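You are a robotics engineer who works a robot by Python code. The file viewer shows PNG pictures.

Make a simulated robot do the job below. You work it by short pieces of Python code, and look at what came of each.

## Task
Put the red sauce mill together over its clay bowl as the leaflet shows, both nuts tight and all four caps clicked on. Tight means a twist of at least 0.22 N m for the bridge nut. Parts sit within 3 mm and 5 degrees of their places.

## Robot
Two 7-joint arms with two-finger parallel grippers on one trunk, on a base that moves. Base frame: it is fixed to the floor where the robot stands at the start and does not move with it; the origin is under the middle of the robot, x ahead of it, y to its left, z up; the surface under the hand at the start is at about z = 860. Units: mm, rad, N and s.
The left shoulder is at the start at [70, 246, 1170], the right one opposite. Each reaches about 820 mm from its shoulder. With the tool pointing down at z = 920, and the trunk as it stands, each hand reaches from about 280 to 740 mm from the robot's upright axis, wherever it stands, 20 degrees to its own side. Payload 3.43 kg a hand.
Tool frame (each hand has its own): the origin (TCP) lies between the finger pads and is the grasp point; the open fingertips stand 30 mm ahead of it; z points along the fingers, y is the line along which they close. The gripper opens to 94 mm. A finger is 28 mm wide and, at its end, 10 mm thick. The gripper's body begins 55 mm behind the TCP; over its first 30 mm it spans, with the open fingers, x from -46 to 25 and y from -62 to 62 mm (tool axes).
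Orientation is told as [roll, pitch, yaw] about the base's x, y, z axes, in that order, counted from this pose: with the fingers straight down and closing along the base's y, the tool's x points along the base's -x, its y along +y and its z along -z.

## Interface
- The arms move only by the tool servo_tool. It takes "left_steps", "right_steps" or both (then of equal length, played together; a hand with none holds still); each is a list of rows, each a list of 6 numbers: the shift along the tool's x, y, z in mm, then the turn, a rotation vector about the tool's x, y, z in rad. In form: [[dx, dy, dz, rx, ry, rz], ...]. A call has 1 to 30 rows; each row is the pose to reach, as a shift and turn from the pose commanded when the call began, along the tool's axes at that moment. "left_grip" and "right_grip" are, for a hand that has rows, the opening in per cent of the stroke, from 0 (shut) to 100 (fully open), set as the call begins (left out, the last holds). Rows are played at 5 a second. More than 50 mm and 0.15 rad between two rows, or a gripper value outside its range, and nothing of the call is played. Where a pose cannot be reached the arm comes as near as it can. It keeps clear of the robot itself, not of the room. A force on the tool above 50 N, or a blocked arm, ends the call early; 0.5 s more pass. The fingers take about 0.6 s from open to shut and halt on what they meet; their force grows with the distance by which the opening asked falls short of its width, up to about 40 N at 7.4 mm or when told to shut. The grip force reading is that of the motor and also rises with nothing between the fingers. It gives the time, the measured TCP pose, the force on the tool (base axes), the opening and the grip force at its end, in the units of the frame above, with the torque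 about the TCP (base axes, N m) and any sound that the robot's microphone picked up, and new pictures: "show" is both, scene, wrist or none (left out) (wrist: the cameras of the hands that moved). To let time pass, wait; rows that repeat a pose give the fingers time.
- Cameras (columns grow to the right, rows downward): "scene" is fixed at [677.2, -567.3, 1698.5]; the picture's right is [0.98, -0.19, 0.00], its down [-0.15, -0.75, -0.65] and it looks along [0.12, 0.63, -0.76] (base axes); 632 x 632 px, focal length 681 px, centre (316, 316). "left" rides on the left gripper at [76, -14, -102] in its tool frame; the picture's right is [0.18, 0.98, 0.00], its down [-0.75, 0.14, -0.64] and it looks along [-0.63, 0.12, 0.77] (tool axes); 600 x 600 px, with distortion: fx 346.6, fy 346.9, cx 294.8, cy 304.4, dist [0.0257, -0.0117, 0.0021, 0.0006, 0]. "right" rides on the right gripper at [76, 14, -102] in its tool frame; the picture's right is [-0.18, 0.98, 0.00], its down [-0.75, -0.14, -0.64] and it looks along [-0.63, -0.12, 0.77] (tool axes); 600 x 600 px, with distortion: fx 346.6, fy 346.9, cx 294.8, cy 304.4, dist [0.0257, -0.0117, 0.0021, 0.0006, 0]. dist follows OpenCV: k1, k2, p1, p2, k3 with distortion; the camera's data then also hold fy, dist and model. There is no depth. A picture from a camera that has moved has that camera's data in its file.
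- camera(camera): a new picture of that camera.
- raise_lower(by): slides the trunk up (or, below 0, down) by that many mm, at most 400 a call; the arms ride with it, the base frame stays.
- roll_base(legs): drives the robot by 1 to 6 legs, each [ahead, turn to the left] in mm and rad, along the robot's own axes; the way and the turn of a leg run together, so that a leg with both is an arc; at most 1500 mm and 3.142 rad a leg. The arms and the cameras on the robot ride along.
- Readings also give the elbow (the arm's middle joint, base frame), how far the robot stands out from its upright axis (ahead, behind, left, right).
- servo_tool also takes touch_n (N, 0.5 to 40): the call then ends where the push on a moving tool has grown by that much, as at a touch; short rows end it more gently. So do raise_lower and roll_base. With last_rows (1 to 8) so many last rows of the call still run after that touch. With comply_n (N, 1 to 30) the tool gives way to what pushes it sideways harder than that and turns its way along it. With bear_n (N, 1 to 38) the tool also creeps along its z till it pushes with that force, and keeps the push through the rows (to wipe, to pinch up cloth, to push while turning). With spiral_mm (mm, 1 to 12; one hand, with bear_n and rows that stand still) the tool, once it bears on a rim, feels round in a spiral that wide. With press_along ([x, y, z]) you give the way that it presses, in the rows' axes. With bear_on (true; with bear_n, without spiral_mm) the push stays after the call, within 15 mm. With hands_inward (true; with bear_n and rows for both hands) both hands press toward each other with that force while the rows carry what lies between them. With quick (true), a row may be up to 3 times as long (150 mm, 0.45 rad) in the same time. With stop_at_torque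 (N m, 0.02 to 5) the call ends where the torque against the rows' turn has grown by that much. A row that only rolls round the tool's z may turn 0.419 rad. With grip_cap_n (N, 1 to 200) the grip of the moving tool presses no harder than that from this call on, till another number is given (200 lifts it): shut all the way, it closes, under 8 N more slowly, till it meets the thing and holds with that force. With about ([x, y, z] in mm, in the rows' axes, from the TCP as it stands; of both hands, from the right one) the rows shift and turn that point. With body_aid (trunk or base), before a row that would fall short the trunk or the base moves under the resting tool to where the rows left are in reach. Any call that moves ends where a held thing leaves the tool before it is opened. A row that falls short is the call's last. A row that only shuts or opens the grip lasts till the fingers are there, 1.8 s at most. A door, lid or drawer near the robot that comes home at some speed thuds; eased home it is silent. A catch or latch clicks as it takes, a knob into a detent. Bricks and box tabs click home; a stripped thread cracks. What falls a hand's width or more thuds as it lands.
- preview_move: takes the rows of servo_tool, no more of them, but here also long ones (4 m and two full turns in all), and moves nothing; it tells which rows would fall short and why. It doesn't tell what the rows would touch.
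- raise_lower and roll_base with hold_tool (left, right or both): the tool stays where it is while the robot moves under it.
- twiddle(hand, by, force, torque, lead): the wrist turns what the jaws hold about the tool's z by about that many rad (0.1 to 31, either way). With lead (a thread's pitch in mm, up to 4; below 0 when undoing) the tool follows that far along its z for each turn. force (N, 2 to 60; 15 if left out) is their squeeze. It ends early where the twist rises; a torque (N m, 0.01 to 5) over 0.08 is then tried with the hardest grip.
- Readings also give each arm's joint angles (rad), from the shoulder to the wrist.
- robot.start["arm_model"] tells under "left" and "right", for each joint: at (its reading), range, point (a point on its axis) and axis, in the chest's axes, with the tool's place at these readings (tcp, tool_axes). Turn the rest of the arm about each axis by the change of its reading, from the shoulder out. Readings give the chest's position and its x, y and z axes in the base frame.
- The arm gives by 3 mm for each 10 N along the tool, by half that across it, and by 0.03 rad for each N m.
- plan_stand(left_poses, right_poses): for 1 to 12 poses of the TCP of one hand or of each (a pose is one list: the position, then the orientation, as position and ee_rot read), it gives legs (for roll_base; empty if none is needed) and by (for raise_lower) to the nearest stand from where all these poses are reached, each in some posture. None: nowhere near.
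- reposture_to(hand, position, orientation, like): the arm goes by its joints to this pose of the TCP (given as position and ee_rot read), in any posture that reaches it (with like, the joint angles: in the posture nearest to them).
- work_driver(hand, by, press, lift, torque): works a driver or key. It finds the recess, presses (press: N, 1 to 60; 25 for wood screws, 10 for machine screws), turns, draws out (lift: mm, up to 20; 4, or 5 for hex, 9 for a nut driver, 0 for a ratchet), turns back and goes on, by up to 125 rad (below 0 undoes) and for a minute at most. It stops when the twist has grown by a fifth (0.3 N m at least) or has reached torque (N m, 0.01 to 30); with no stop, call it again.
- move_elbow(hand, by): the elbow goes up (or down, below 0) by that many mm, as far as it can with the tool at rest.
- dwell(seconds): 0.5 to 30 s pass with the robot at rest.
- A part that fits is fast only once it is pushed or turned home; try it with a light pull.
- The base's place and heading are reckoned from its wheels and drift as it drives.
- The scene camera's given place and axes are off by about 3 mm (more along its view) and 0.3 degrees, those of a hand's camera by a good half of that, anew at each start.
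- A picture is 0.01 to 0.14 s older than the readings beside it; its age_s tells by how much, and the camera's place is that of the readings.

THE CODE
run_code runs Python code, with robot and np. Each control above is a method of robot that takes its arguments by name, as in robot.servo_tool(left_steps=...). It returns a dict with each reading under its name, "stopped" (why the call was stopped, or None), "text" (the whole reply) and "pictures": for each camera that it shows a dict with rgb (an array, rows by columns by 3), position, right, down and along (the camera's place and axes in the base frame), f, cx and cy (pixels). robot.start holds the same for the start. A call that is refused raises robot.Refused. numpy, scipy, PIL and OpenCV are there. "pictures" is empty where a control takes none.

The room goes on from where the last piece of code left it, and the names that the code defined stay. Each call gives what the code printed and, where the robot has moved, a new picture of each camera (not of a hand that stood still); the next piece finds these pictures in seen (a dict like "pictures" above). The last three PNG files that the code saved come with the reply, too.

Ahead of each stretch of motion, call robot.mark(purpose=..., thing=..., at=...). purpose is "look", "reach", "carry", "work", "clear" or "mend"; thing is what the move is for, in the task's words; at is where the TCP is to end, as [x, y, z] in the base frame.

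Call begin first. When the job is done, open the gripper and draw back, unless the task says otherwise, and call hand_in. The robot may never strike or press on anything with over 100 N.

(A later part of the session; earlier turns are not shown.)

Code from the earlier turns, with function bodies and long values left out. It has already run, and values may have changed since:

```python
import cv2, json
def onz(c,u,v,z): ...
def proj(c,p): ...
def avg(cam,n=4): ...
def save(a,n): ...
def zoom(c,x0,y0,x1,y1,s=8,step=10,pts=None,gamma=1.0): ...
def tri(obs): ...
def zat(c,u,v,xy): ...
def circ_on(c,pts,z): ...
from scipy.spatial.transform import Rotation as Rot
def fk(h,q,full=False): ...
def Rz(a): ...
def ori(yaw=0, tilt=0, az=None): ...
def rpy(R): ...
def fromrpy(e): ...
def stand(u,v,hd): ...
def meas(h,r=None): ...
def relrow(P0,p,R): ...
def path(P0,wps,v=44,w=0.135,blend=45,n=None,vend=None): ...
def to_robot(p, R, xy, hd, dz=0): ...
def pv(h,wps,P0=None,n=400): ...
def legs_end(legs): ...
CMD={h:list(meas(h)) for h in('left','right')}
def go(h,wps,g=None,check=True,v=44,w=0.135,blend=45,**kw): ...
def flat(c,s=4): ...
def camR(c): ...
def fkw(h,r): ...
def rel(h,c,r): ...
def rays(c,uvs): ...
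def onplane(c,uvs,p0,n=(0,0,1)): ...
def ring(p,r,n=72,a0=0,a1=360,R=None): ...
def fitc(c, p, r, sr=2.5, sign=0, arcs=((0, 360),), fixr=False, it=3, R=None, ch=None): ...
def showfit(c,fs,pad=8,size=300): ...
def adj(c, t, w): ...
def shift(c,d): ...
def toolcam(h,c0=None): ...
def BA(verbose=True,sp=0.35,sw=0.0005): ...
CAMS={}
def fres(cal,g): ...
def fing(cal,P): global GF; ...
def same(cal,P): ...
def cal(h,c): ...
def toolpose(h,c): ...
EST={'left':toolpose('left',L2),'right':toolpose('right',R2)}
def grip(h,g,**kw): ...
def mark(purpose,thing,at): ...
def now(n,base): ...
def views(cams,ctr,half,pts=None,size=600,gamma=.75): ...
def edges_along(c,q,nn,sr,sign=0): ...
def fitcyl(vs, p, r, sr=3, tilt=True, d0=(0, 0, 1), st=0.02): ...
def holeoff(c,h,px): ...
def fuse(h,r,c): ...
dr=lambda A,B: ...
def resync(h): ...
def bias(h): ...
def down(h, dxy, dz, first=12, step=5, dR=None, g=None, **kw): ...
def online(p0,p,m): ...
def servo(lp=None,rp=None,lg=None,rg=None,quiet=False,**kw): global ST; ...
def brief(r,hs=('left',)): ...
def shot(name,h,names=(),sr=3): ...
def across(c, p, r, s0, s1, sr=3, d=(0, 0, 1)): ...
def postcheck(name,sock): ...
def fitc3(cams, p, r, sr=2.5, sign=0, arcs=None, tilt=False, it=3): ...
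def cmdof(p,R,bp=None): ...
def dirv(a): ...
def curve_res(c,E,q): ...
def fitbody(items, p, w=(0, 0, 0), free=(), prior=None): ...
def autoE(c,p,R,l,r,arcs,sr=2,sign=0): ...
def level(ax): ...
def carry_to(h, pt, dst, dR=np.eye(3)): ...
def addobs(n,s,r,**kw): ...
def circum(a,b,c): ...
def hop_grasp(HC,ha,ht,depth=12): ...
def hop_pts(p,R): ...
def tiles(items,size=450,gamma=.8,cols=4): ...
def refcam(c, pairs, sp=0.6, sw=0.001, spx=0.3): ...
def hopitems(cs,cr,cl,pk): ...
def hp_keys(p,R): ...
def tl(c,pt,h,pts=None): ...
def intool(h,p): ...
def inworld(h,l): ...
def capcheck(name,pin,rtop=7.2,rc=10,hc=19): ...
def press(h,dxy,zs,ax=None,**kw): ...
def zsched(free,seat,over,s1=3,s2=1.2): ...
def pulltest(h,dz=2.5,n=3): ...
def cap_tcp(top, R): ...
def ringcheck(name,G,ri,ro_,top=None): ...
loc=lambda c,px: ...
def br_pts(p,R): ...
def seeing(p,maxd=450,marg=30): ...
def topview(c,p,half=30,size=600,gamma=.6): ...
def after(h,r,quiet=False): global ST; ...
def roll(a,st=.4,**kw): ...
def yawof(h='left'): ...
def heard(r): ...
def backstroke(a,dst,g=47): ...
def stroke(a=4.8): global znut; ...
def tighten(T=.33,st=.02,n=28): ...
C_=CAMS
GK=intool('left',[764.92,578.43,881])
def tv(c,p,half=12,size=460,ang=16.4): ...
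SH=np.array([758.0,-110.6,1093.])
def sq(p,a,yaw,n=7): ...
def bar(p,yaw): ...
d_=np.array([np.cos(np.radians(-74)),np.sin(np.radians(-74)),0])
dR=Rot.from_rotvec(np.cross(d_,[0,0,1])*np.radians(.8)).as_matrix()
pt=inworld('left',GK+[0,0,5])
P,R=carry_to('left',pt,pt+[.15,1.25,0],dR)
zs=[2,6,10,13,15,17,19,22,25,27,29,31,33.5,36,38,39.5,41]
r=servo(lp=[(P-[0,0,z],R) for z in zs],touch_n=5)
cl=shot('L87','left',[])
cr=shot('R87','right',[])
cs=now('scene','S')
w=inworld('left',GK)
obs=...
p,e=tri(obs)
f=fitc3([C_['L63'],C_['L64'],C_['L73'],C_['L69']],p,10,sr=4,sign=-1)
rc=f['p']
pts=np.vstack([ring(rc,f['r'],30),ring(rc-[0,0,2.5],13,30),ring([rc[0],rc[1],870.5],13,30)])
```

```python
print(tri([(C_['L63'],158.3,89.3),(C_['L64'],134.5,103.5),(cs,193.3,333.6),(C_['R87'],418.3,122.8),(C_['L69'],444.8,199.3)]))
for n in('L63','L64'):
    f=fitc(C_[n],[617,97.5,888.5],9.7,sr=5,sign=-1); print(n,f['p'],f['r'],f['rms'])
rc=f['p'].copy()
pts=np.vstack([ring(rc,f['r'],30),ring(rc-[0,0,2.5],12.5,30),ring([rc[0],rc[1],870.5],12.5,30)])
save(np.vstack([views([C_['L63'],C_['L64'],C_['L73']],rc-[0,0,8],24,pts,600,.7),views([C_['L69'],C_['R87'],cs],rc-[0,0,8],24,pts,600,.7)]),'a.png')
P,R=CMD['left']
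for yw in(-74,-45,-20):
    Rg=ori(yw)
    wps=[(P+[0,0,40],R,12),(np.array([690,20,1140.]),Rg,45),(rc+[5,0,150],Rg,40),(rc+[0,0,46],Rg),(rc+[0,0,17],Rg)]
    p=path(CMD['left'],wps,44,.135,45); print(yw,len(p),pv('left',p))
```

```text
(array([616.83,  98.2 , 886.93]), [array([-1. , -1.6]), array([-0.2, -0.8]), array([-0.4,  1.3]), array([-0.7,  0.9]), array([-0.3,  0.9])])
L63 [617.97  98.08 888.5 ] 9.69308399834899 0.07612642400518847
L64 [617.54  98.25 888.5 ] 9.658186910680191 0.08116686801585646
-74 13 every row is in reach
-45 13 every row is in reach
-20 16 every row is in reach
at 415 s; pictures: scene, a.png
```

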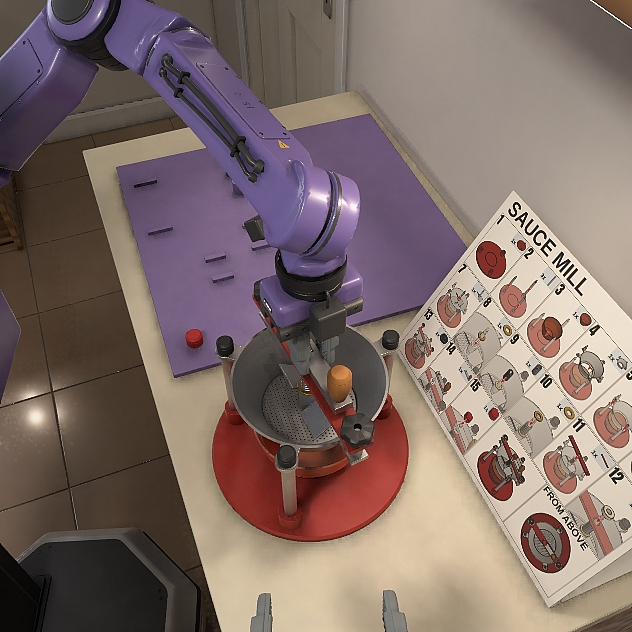

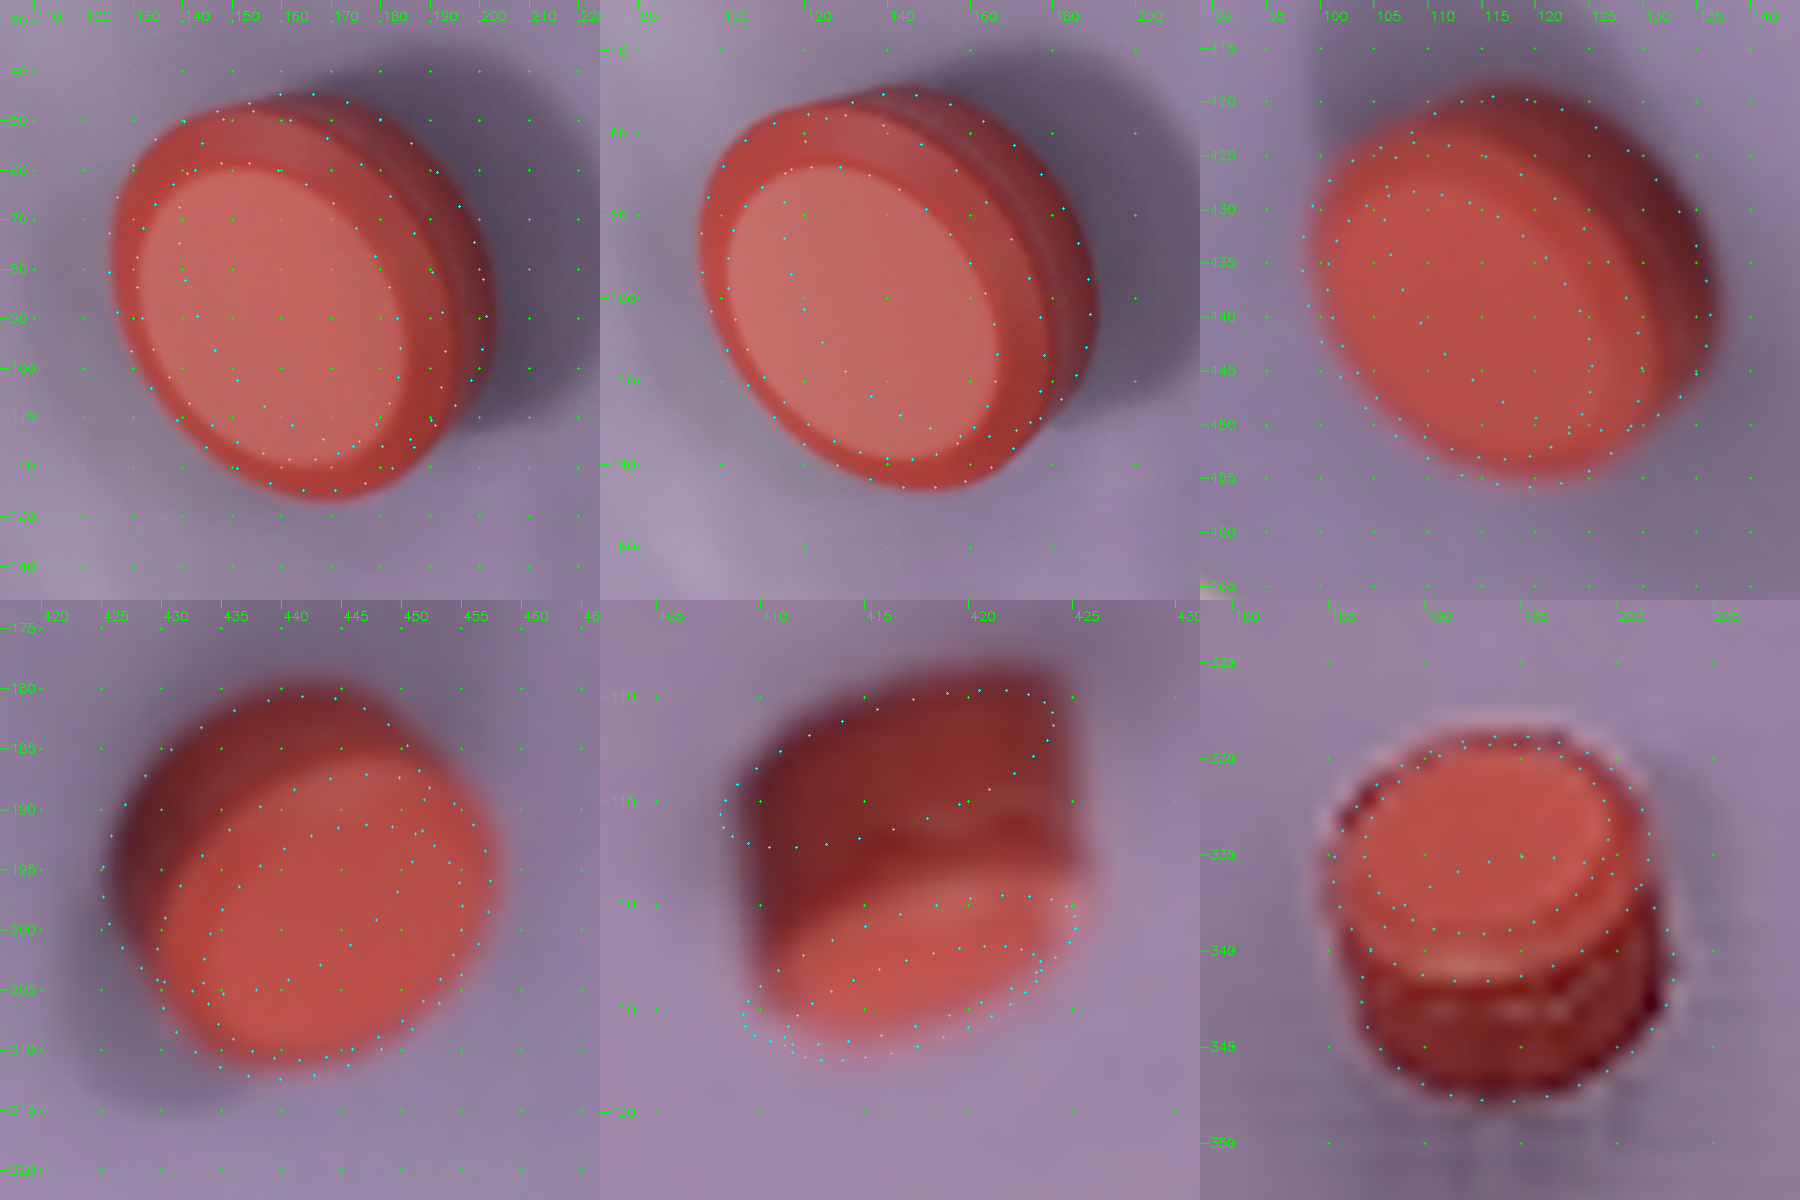

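```python
P,R=CMD['left']; rc=np.array([617.7,98.2,888.5]); Rg=ori(-74)
mark('clear','crank',P+[0,0,38])
r=grip('left',39,quiet=True); brief(r); print(heard(r))
mark('reach','red cap',rc+[0,0,15.2])
r=go('left',[(P+[0,0,40],R,12),(np.array([665,45,1135.]),Rg,45),(rc+[3,0,130],Rg,40),(rc+[0,0,46],Rg)]); print(heard(r))
cl=shot('L88','left',[]); cr=shot('R88','right',[]); cs=now('scene','S')
f=fitc(cl,rc,9.7,sr=5,sign=-1); print(f['p'],f['r'],f['rms'],intool('left',f['p']))
save(views([cr,cs],np.array([765,-135,1085.]),70,None,900,.7),'b.png')
```

```text
t 415.7 stopped: None
  rpy [ -0.11  -0.97 -74.03] F [0.2, 0.6, 0.3] T [-0.03, 0.0, -0.03] w 38.9 g 0.0 q [2.302, 0.297, 0.997, 1.557, -0.38, -1.574, 0.276] elb [593.5, 167.4, 1350.1]
  >> left joints allow a turn about the tool's z of: [4.189, -3.316]
{'pop': 18, 'snap': 18}
left rows 12 at [616.41  96.03 931.91] minus cmd [-1.29 -2.17 -2.59] [-0.47  0.01  0.15]
t 418.6 stopped: None
  rpy [ -0.06  -0.46 -73.85] F [0.7, 0.0, -0.3] T [0.0, -0.01, 0.02] w 38.9 g 0.0 q [2.391, 1.215, 0.525, 2.484, -1.203, -1.424, 0.391] elb [496.2, 389.1, 1239.8]
  >> left joints allow a turn about the tool's z of: [3.316, -4.712]
{'pop': 18, 'snap': 18}
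[618.05  97.56 888.5 ] 9.55631769900089 0.2945000155920269 [ 1.36  2.11 43.4 ]
at 419 s; pictures: scene, left, b.png
```

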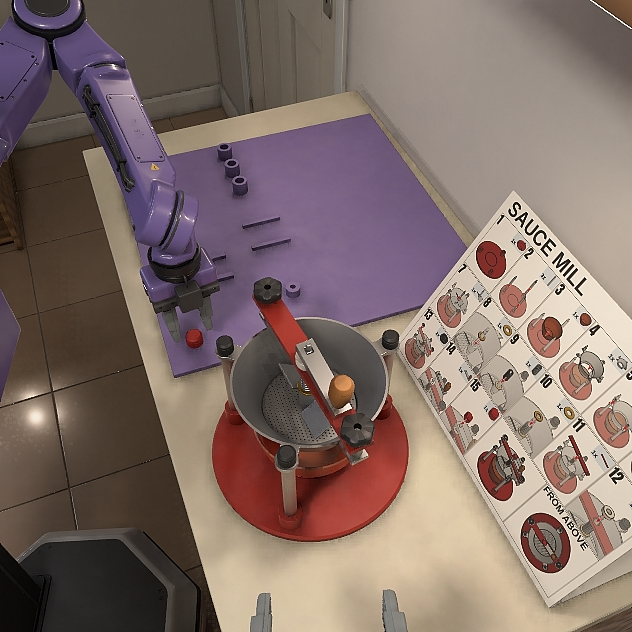

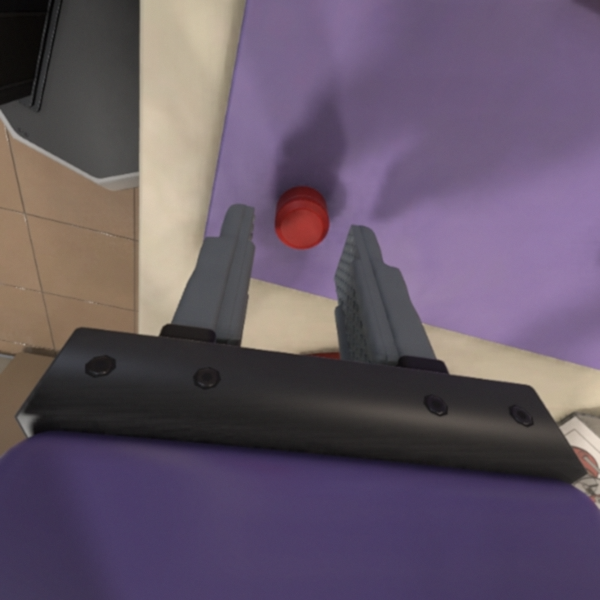

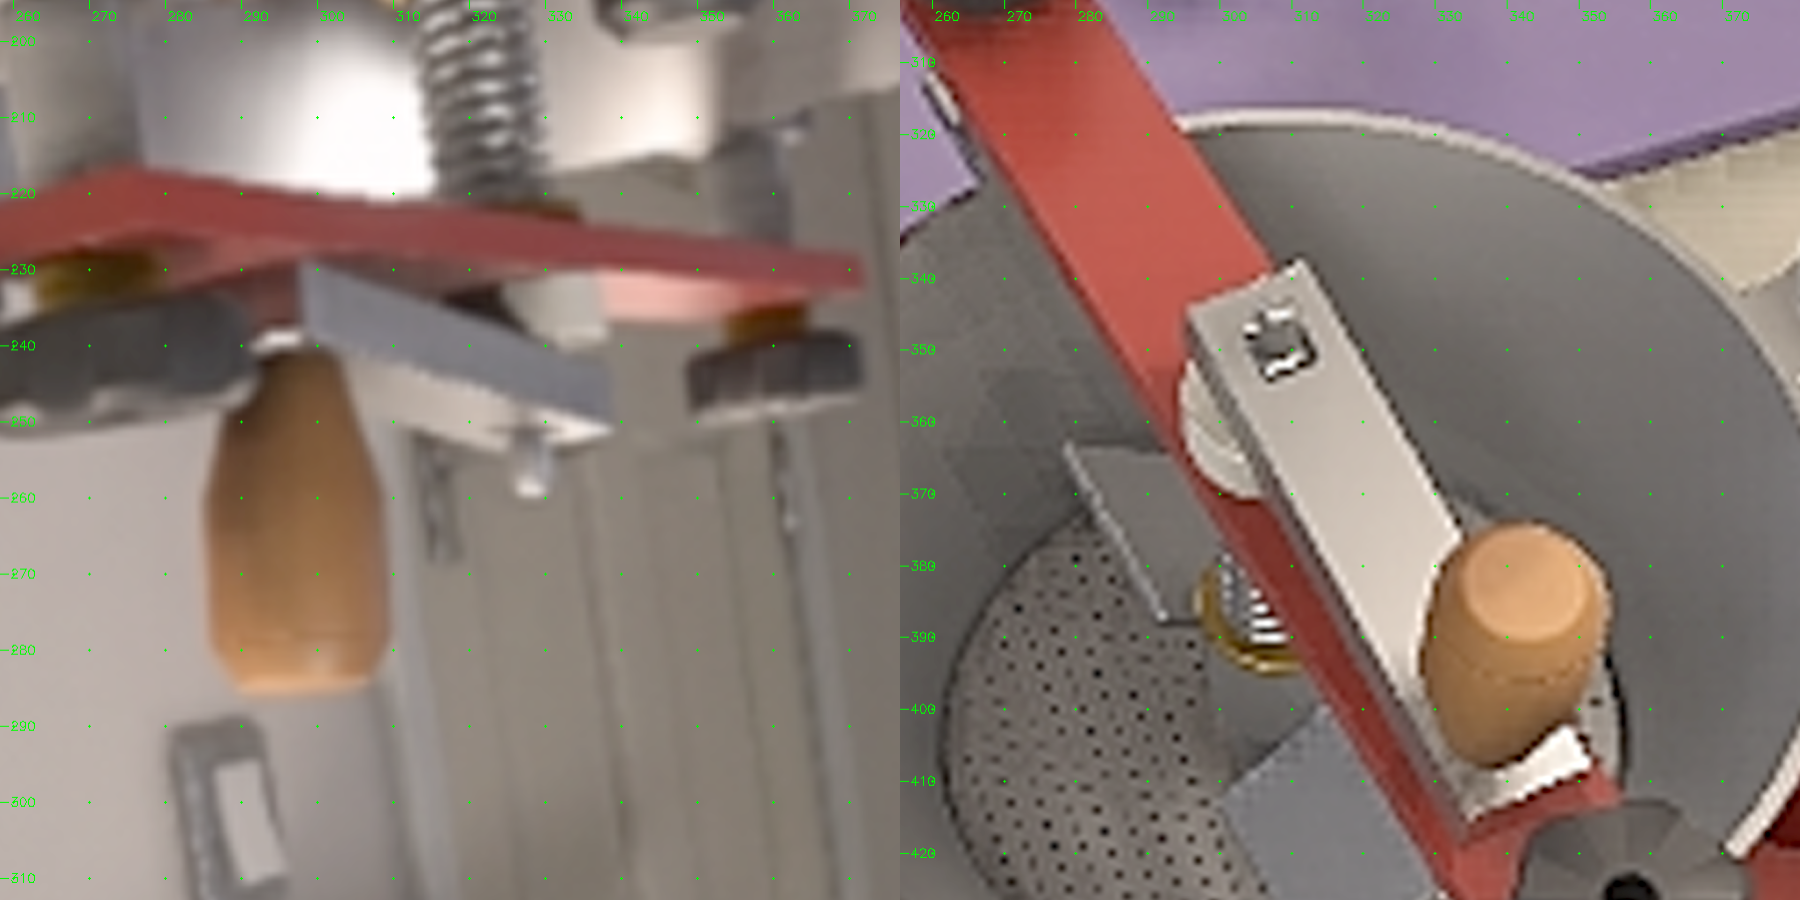

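```python
rc=np.array([617.95,97.8,888.5]); dR=level(-EST['left'][1][:,2])
r=down('left',rc[:2]-EST['left'][0][:2],EST['left'][0][2]-904.2,first=12,step=8,dR=dR)
r=grip('left',0)
cl=shot('L89','left',[])
f=fitc(cl,rc,9.7,sr=4,sign=-1); print(f['p'],f['r'],f['rms'],intool('left',f['p'])); GR=intool('left',f['p'])
pts=np.vstack([ring(f['p'],9.7,30),ring(f['p']-[0,0,2.5],12.5,30),ring(f['p']-[0,0,18],12.5,30)])
save(views([cl],rc-[0,0,6],24,pts,800,.7),'a.png')
```

```text
left rows 4 at [619.94  97.87 904.38] minus cmd [ 0.7  -2.1  -2.41] [-0.4  -0.07  0.2 ]
t 419.9 stopped: None
  rpy [  0.17   0.11 -73.74] F [-0.3, -0.4, 1.0] T [0.03, 0.01, -0.03] w 38.9 g 0.1 q [2.3, 1.169, 0.511, 2.45, -1.312, -1.335, 0.389] elb [510.6, 380.4, 1238.8]
  >> left joints allow a turn about the tool's z of: [3.316, -4.887]
left rows 1 at [619.94  97.76 904.33] minus cmd [ 0.7  -2.21 -2.46] [-0.41 -0.07  0.2 ]
t 420.4 stopped: None
  rpy [  0.17   0.11 -73.74] F [0.7, -0.6, -0.2] T [0.0, -0.02, 0.03] w 25.0 g 40.4 q [2.3, 1.168, 0.511, 2.449, -1.312, -1.335, 0.389] elb [507.9, 379.2, 1239.2]
  >> left joints allow a turn about the tool's z of: [3.316, -4.887]
[620.22  98.07 888.5 ] 9.347364767410566 0.4342054511912665 [ 0.21  0.32 15.83]
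at 420 s; pictures: scene, left, a.png
```

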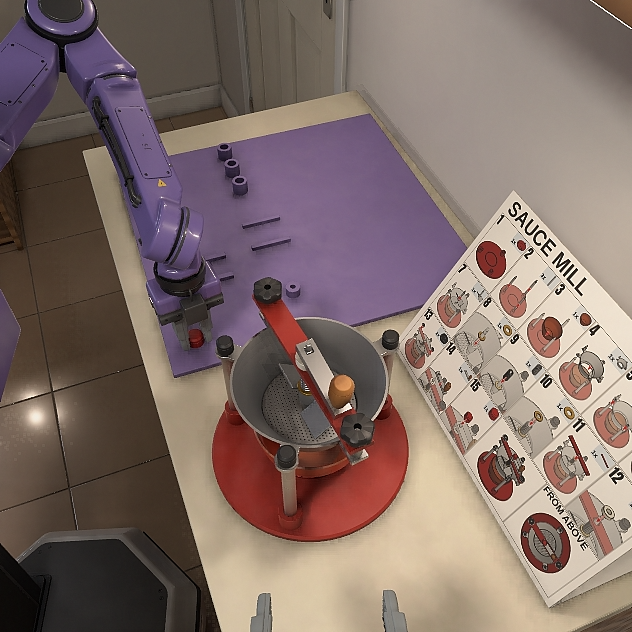

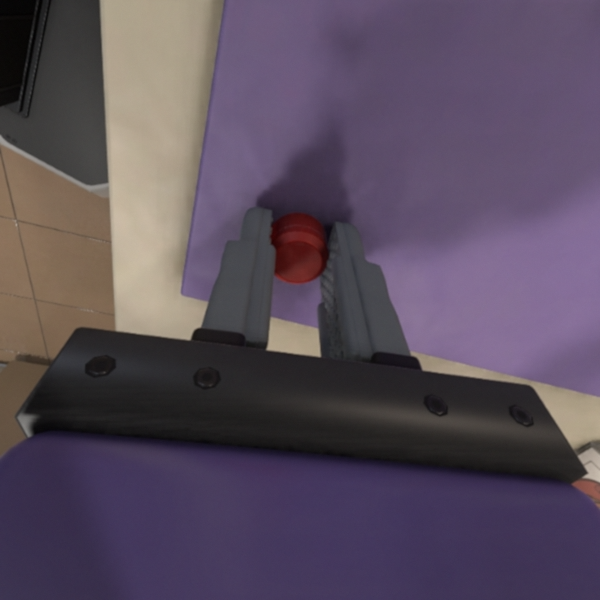

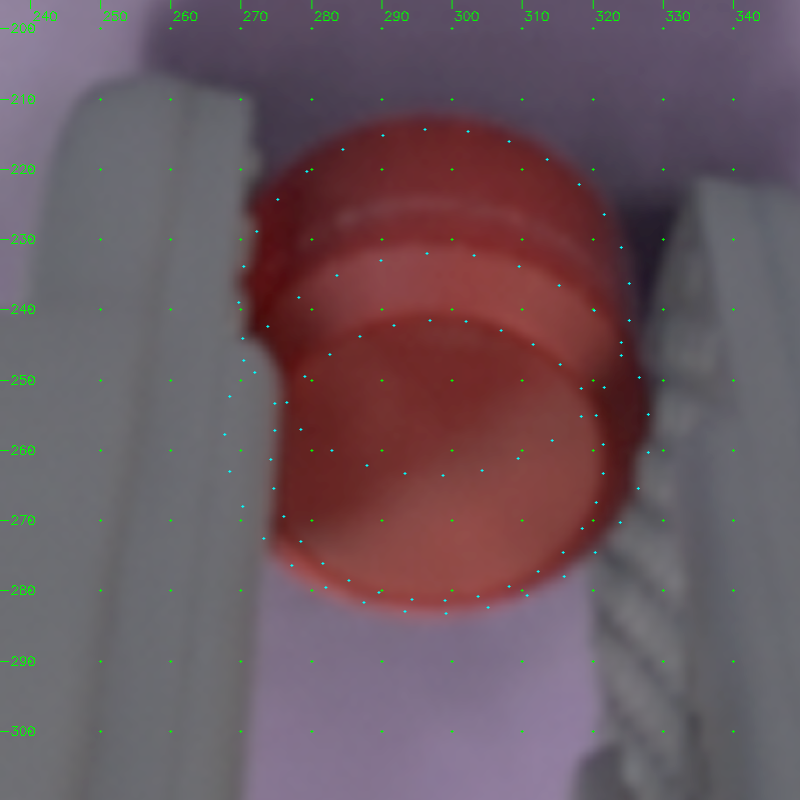

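```python
GR=np.array([.45,.1,15.83]); P,R=CMD['left']; Rg=level(-EST['left'][1][:,2])@R
SH=np.array([758.3,-110.0,1093.]); tg=SH+[0,0,13+33.8]-ori(-74)@GR*[1,1,0]-np.array([-.3,-1.2,-.5])
wps=[(P+[3,0,110],R,40),(np.array([665,45,1143.]),Rg,45),(tg+[-8,12,8],Rg,10),(tg,Rg)]
mark('carry','red cap',[SH[0],SH[1],1115])
r=go('left',wps); print(heard(r))
cl=shot('L90','left',[]); cr=shot('R90','right',[]); cs=now('scene','S')
w=inworld('left',GR); print('cap top',w)
pts=np.vstack([ring(w,9.7,24),ring(w-[0,0,18],12.7,30),ring(SH,2.5,12),sq(SH-[0,0,11.5],4,16),ring(SH-[0,0,23.5],15,30)])
save(np.vstack([views([cl,cr,cs],SH+[0,0,2],36,p_,620,.7) for p_ in(pts,None)]),'a.png')
```

```text
left rows 12 at [ 758.09 -110.76 1140.84] minus cmd [-0.54 -1.5   0.54] [-0.36 -0.14  0.2 ]
t 423.4 stopped: None
  rpy [  0.17   0.11 -73.74] F [0.4, -1.0, -0.2] T [-0.02, 0.01, 0.01] w 25.0 g 39.5 q [2.381, 0.3, 0.99, 1.534, -0.278, -1.672, 0.281] elb [575.4, 170.7, 1366.5]
  >> left joints allow a turn about the tool's z of: [4.189, -3.316]
{'pop': 18, 'snap': 18}
cap top [ 758.08 -110.29 1125.02]
at 423 s; pictures: scene, left, a.png
```

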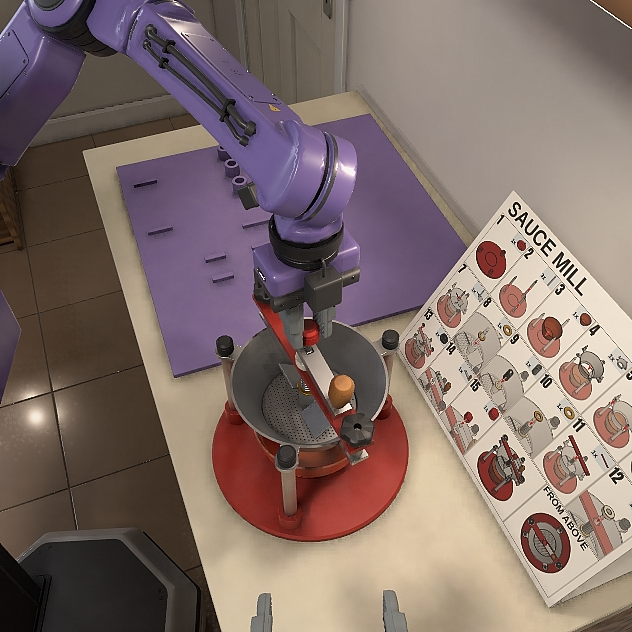

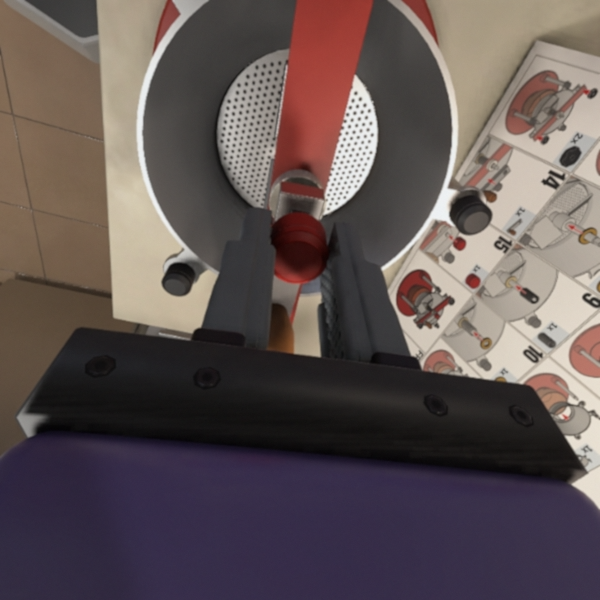

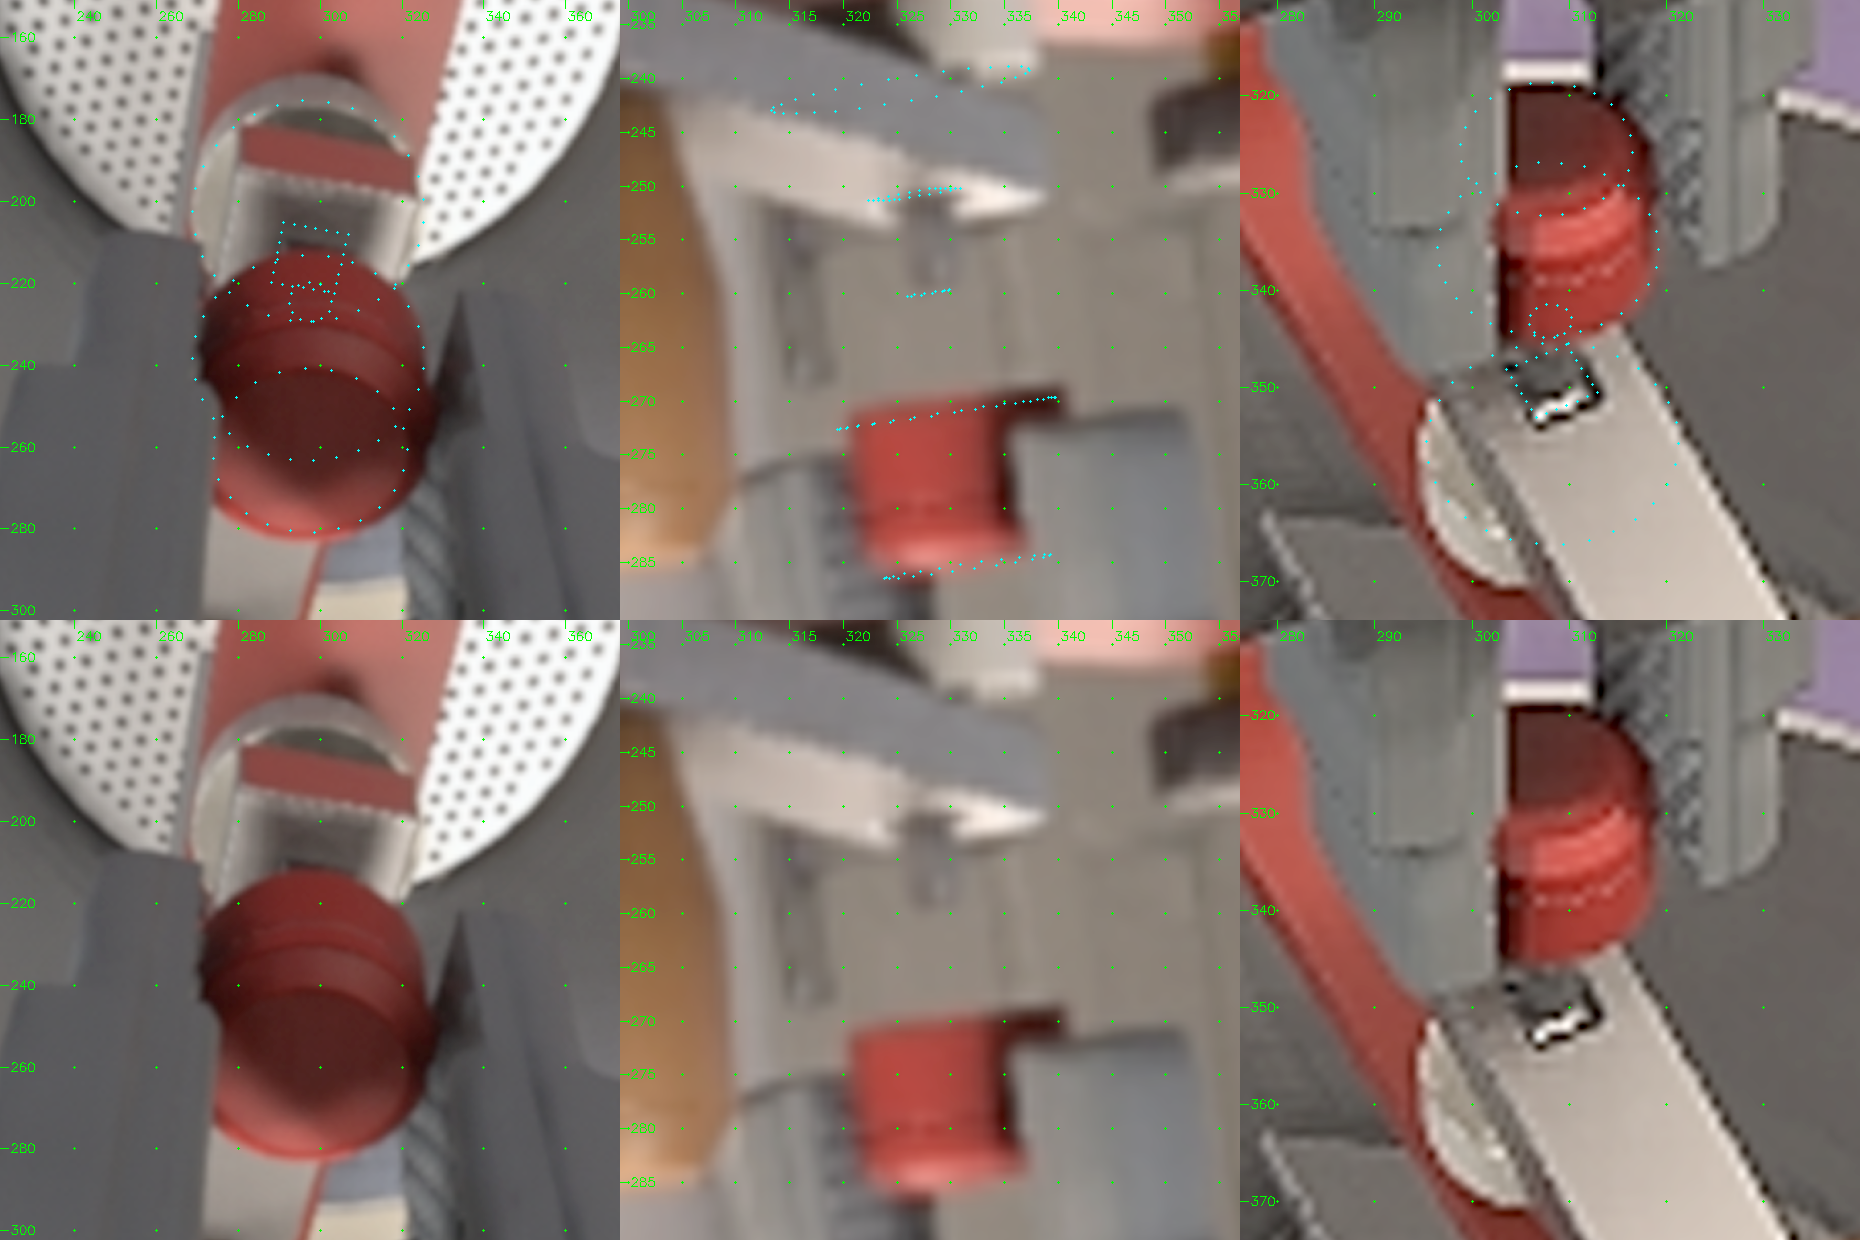

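```python
fo=fitc(cl,np.r_[SH[:2],1069.3],15,sr=2,sign=-1,arcs=((55,215),),fixr=True); print('bush left',fo['p'],fo['rms'],fo['n'])
fb=fitc(cl,np.r_[SH[:2],1059.5],15,sr=2,arcs=((60,150),),fixr=True); print('bush base left',fb['p'],fb['rms'],fb['n'])
for dz in(0,-1.3):
    f1=fitc(cs,w+[0,0,-18+dz],12.7,sr=2.5,arcs=((235,345),),fixr=True); f2=fitc(cs,w+[0,0,-2.8+dz],12.7,sr=2.5,arcs=((0,100),),fixr=True); print(dz,'cap bottom',f1['p'],f1['rms'],'shoulder',f2['p'],f2['rms'])
f3=fitc(cs,np.r_[SH[:2],1059.5],15,sr=2.5,arcs=((190,250),),fixr=True); print('bush base scene',f3['p'],f3['rms'])
print('hole corners scene',onz(cs,306.7,354.4,1081),onz(cs,313.2,350.6,1081))
save(np.hstack([zoom(cs,292,312,328,372,15,5,proj(cs,pts),.7),zoom(cs,292,312,328,372,15,5,None,.7),cv2.resize(zoom(cr,315,245,345,295,18,5,proj(cr,pts),.7),(540,900))]),'a.png')
```

```text
bush left [ 758.1  -109.73 1069.3 ] 0.2648361238659116 25
bush base left [ 758.48 -110.15 1059.5 ] 0.0882092735195649 18
0 cap bottom [ 757.46 -111.61 1107.02] 0.2067596200854278 shoulder [ 757.38 -110.41 1122.22] 0.21847716264590797
-1.3 cap bottom [ 757.62 -110.65 1105.72] 0.24415209636537694 shoulder [ 757.6  -109.34 1120.92] 0.21848012919167803
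bush base scene [ 757.97 -109.5  1059.5 ] 0.058050969161345806
hole corners scene [ 755.34 -116.36 1081.  ] [ 763.63 -112.48 1081.  ]
at 423 s; pictures: a.png
```

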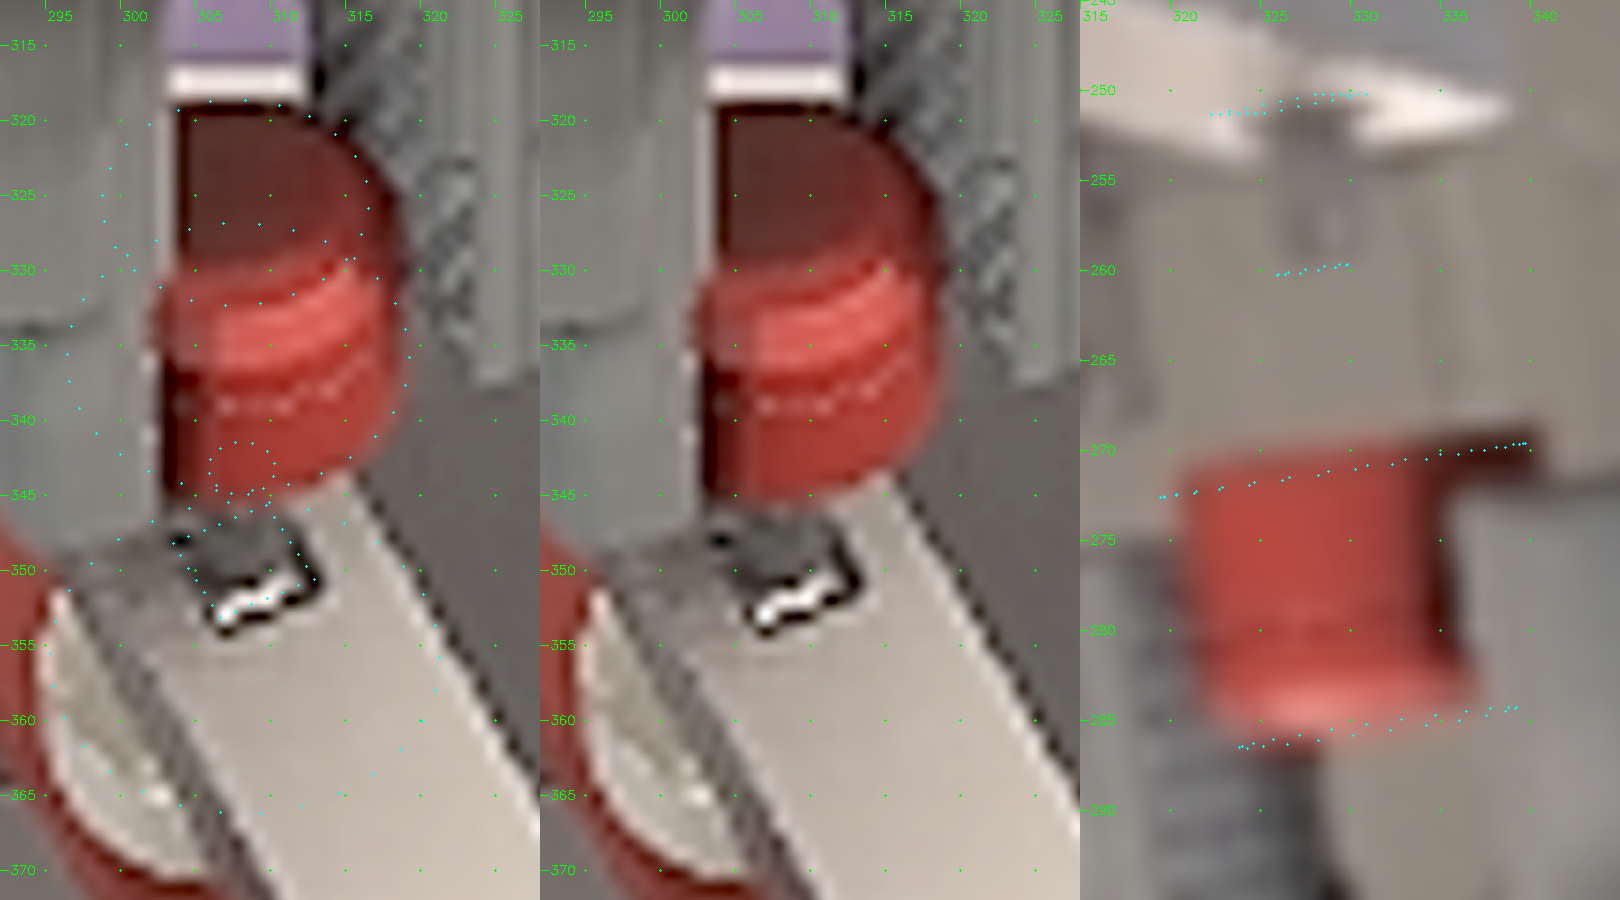

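```python
mark('work','red cap',[SH[0],SH[1],1114])
r=press('left',[.35,.4],zsched(10,25,9),touch_n=22); print(heard(r))
cl=shot('L91','left',[]); cr=shot('R91','right',[]); cs=now('scene','S')
w=inworld('left',GR); print('cap top',w)
save(views([cl,cr,cs],SH+[3,-12,-10],45,None,620,.7),'a.png')
```

```text
left rows 16 at [ 757.49 -109.85 1117.36] minus cmd [-1.49 -0.99 10.66] [-0.52 -0.54  0.16]
t 426.8 stopped: None
  rpy [  0.46  -0.23 -73.85] F [0.3, 1.9, 21.7] T [0.13, 0.08, -0.02] w 25.0 g 40.1 q [2.34, 0.311, 0.986, 1.567, -0.349, -1.611, 0.279] elb [583.6, 170.3, 1356.8]
  >> left joints allow a turn about the tool's z of: [4.189, -3.491] | heard: snap
{'pop': 18, 'snap': 19}
cap top [ 757.59 -109.42 1101.53]
at 427 s; pictures: scene, left, a.png
```

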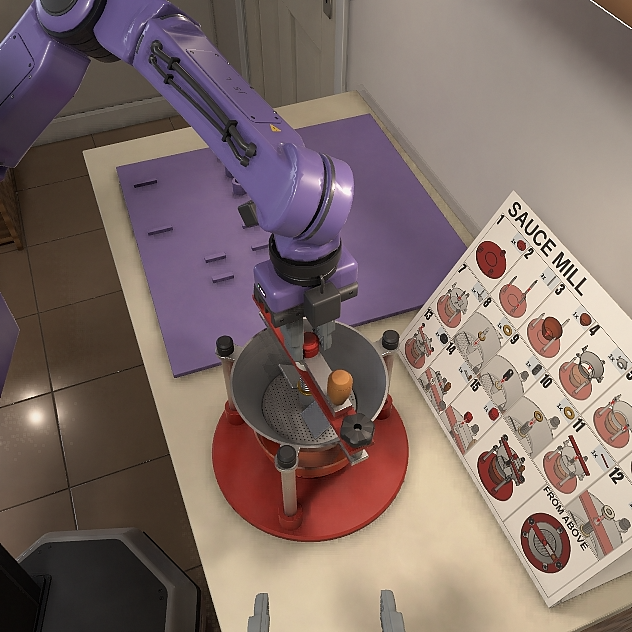

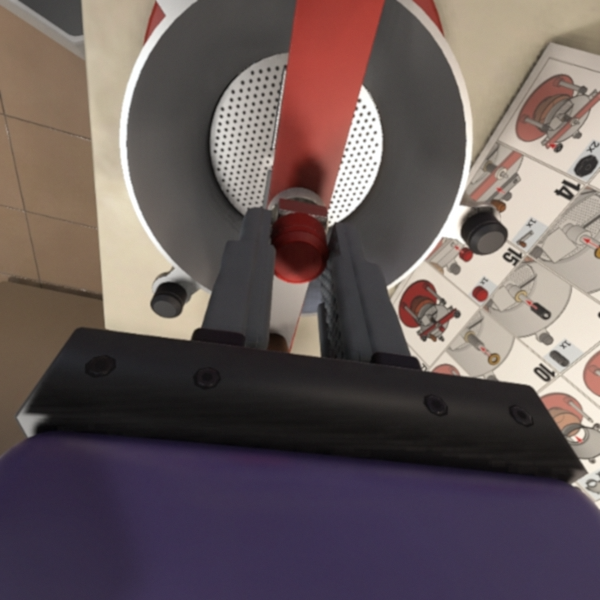

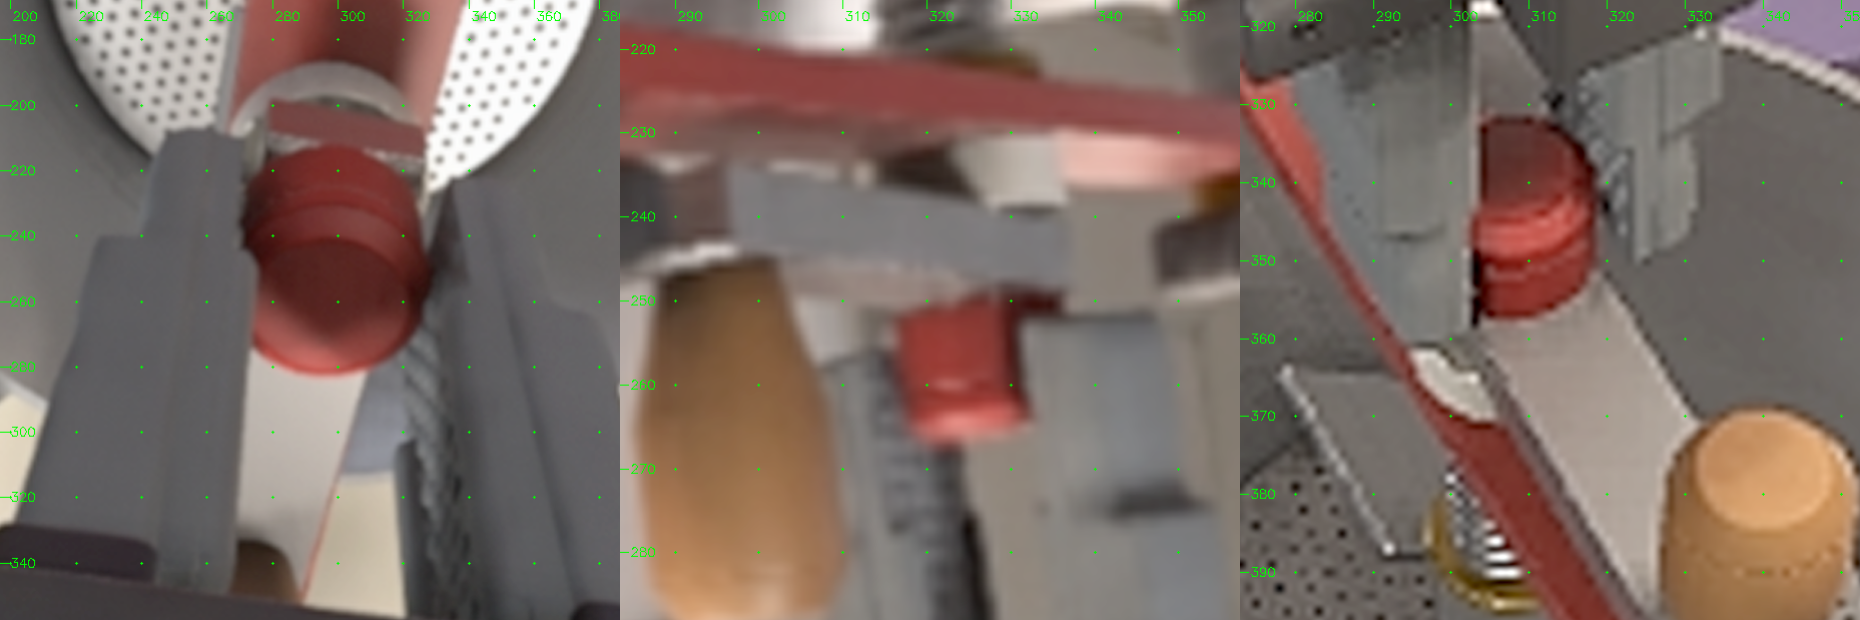

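```python
P,R=CMD['left']; z0=EST['left'][0][2]
r=servo(lp=[(P+[0,0,z],R) for z in(6,10.5,12.6,12.6,12.6,12.6)]); print('rose',EST['left'][0][2]-z0,heard(r),[l for l in r['text'].split('\n') if 'mean' in l])
cl=shot('L92','left',[]); cr=shot('R92','right',[]); cs=now('scene','S')
save(np.hstack([views([CAMS['R91'],cr],SH+[3,-12,-20],50,None,800,.7)]),'a.png')
```

```text
left rows 6 at [ 759.27 -109.8  1116.83] minus cmd [ 0.3  -0.94 -2.47] [-0.28 -0.09  0.3 ]
t 428.0 stopped: None
  rpy [  0.11   0.06 -73.68] F [-0.4, 0.5, -3.4] T [0.02, 0.02, 0.0] w 25.0 g 40.6 q [2.346, 0.309, 0.983, 1.566, -0.337, -1.62, 0.279] elb [583.9, 174.1, 1359.3]
  >> left joints allow a turn about the tool's z of: [4.189, -3.491]
rose -0.531420027625245 {'pop': 18, 'snap': 19} ['left_mean force: [-0.05, -0.14, -2.66]', 'right_mean force: [0.43, 0.17, -0.01]']
at 428 s; pictures: scene, a.png
```

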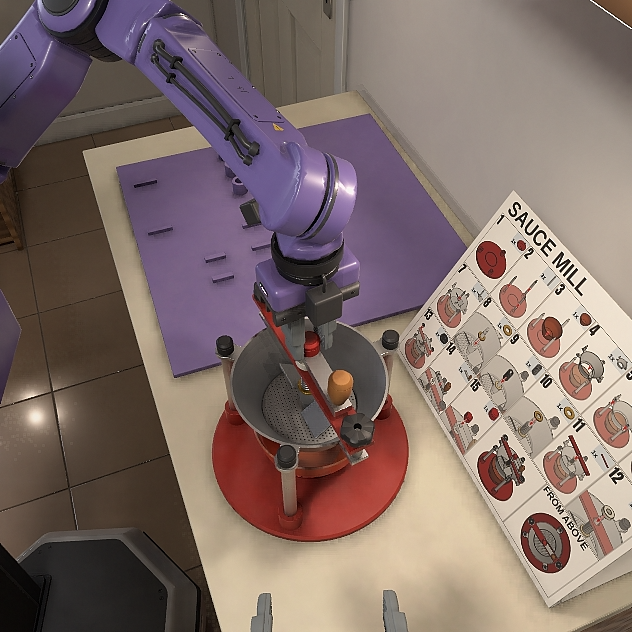

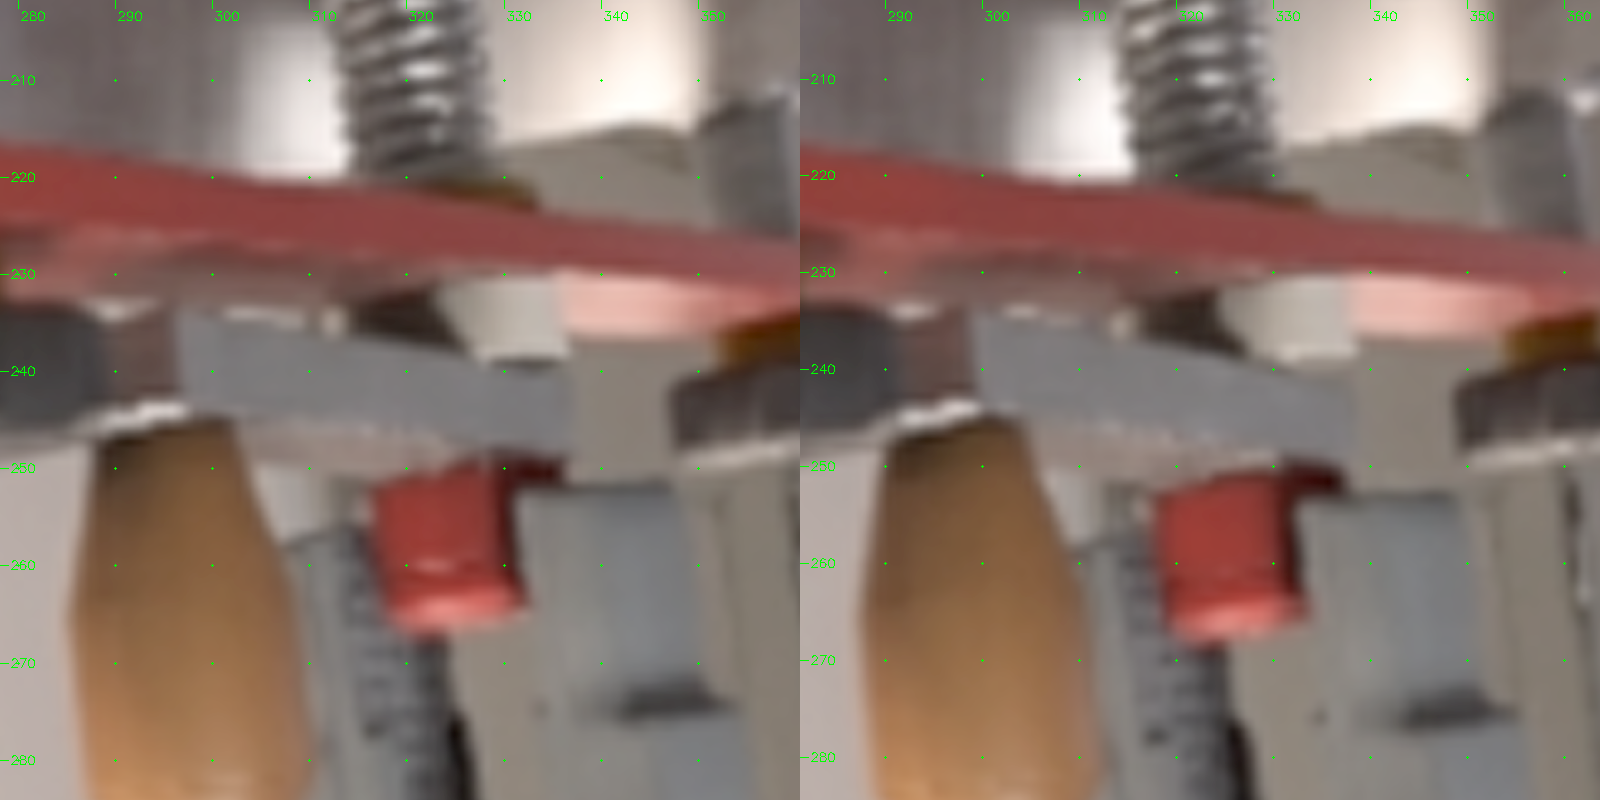

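```python
P,R=CMD['left']
mark('clear','red cap',P+[0,0,25])
r=grip('left',36,quiet=True); brief(r); print(heard(r))
capC=np.array([713.9,-213.5,1046.]); Rg=ori(28)
wps=[(P+[0,0,26],R,10),(np.array([712,-140,1140.]),ori(-20),35),(capC+[0,0,62],ori(24),10),(capC+[0,0,45],Rg)]
p=path(CMD['left'],wps,44,.135,45); print(len(p),pv('left',p))
mark('reach','black cap',capC+[0,0,17])
r=go('left',wps); print(heard(r))
cl=shot('L93','left',[]); cr=shot('R93','right',[]); cs=now('scene','S')
f=fitc(cl,capC,7.2,sr=6,sign=-1); print(f['p'],f['r'],f['rms'],intool('left',f['p']))
pts=np.vstack([ring(f['p'],7.2,24),ring(f['p']-[0,0,2.8],10,24),ring(f['p']-[0,0,19],10,24)])
save(views([cl,cr,cs],capC,30,pts,620,.6),'a.png')
save(views([cr,cs],np.array([750,-150,1085.]),100,None,900,.7),'b.png')
```

```text
t 428.6 stopped: None
  rpy [  0.11   0.06 -73.68] F [-0.6, 0.3, 0.3] T [0.0, -0.02, -0.04] w 35.7 g 0.0 q [2.347, 0.307, 0.984, 1.56, -0.333, -1.623, 0.278] elb [583.9, 174.1, 1359.3]
  >> left joints allow a turn about the tool's z of: [4.189, -3.491]
{'pop': 18, 'snap': 19}
16 every row is in reach
left rows 16 at [ 713.59 -214.6  1090.01] minus cmd [-0.31 -1.1  -0.99] [-0.3  -0.16  0.09]
t 432.4 stopped: None
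  rpy [-0.29  0.   28.07] F [-0.2, 0.7, -0.1] T [-0.03, 0.01, -0.01] w 35.7 g 0.0 q [2.566, -0.201, 0.707, 1.452, 0.122, -1.332, 1.812] elb [521.0, 37.2, 1396.6]
  >> left joints allow a turn about the tool's z of: [6.109, -0.349]
{'pop': 18, 'snap': 19}
[ 713.7  -215.11 1046.  ] 7.149036008134178 0.1007108112000304 [ 0.15 -0.25 44.01]
at 432 s; pictures: scene, left, a.png, b.png
```

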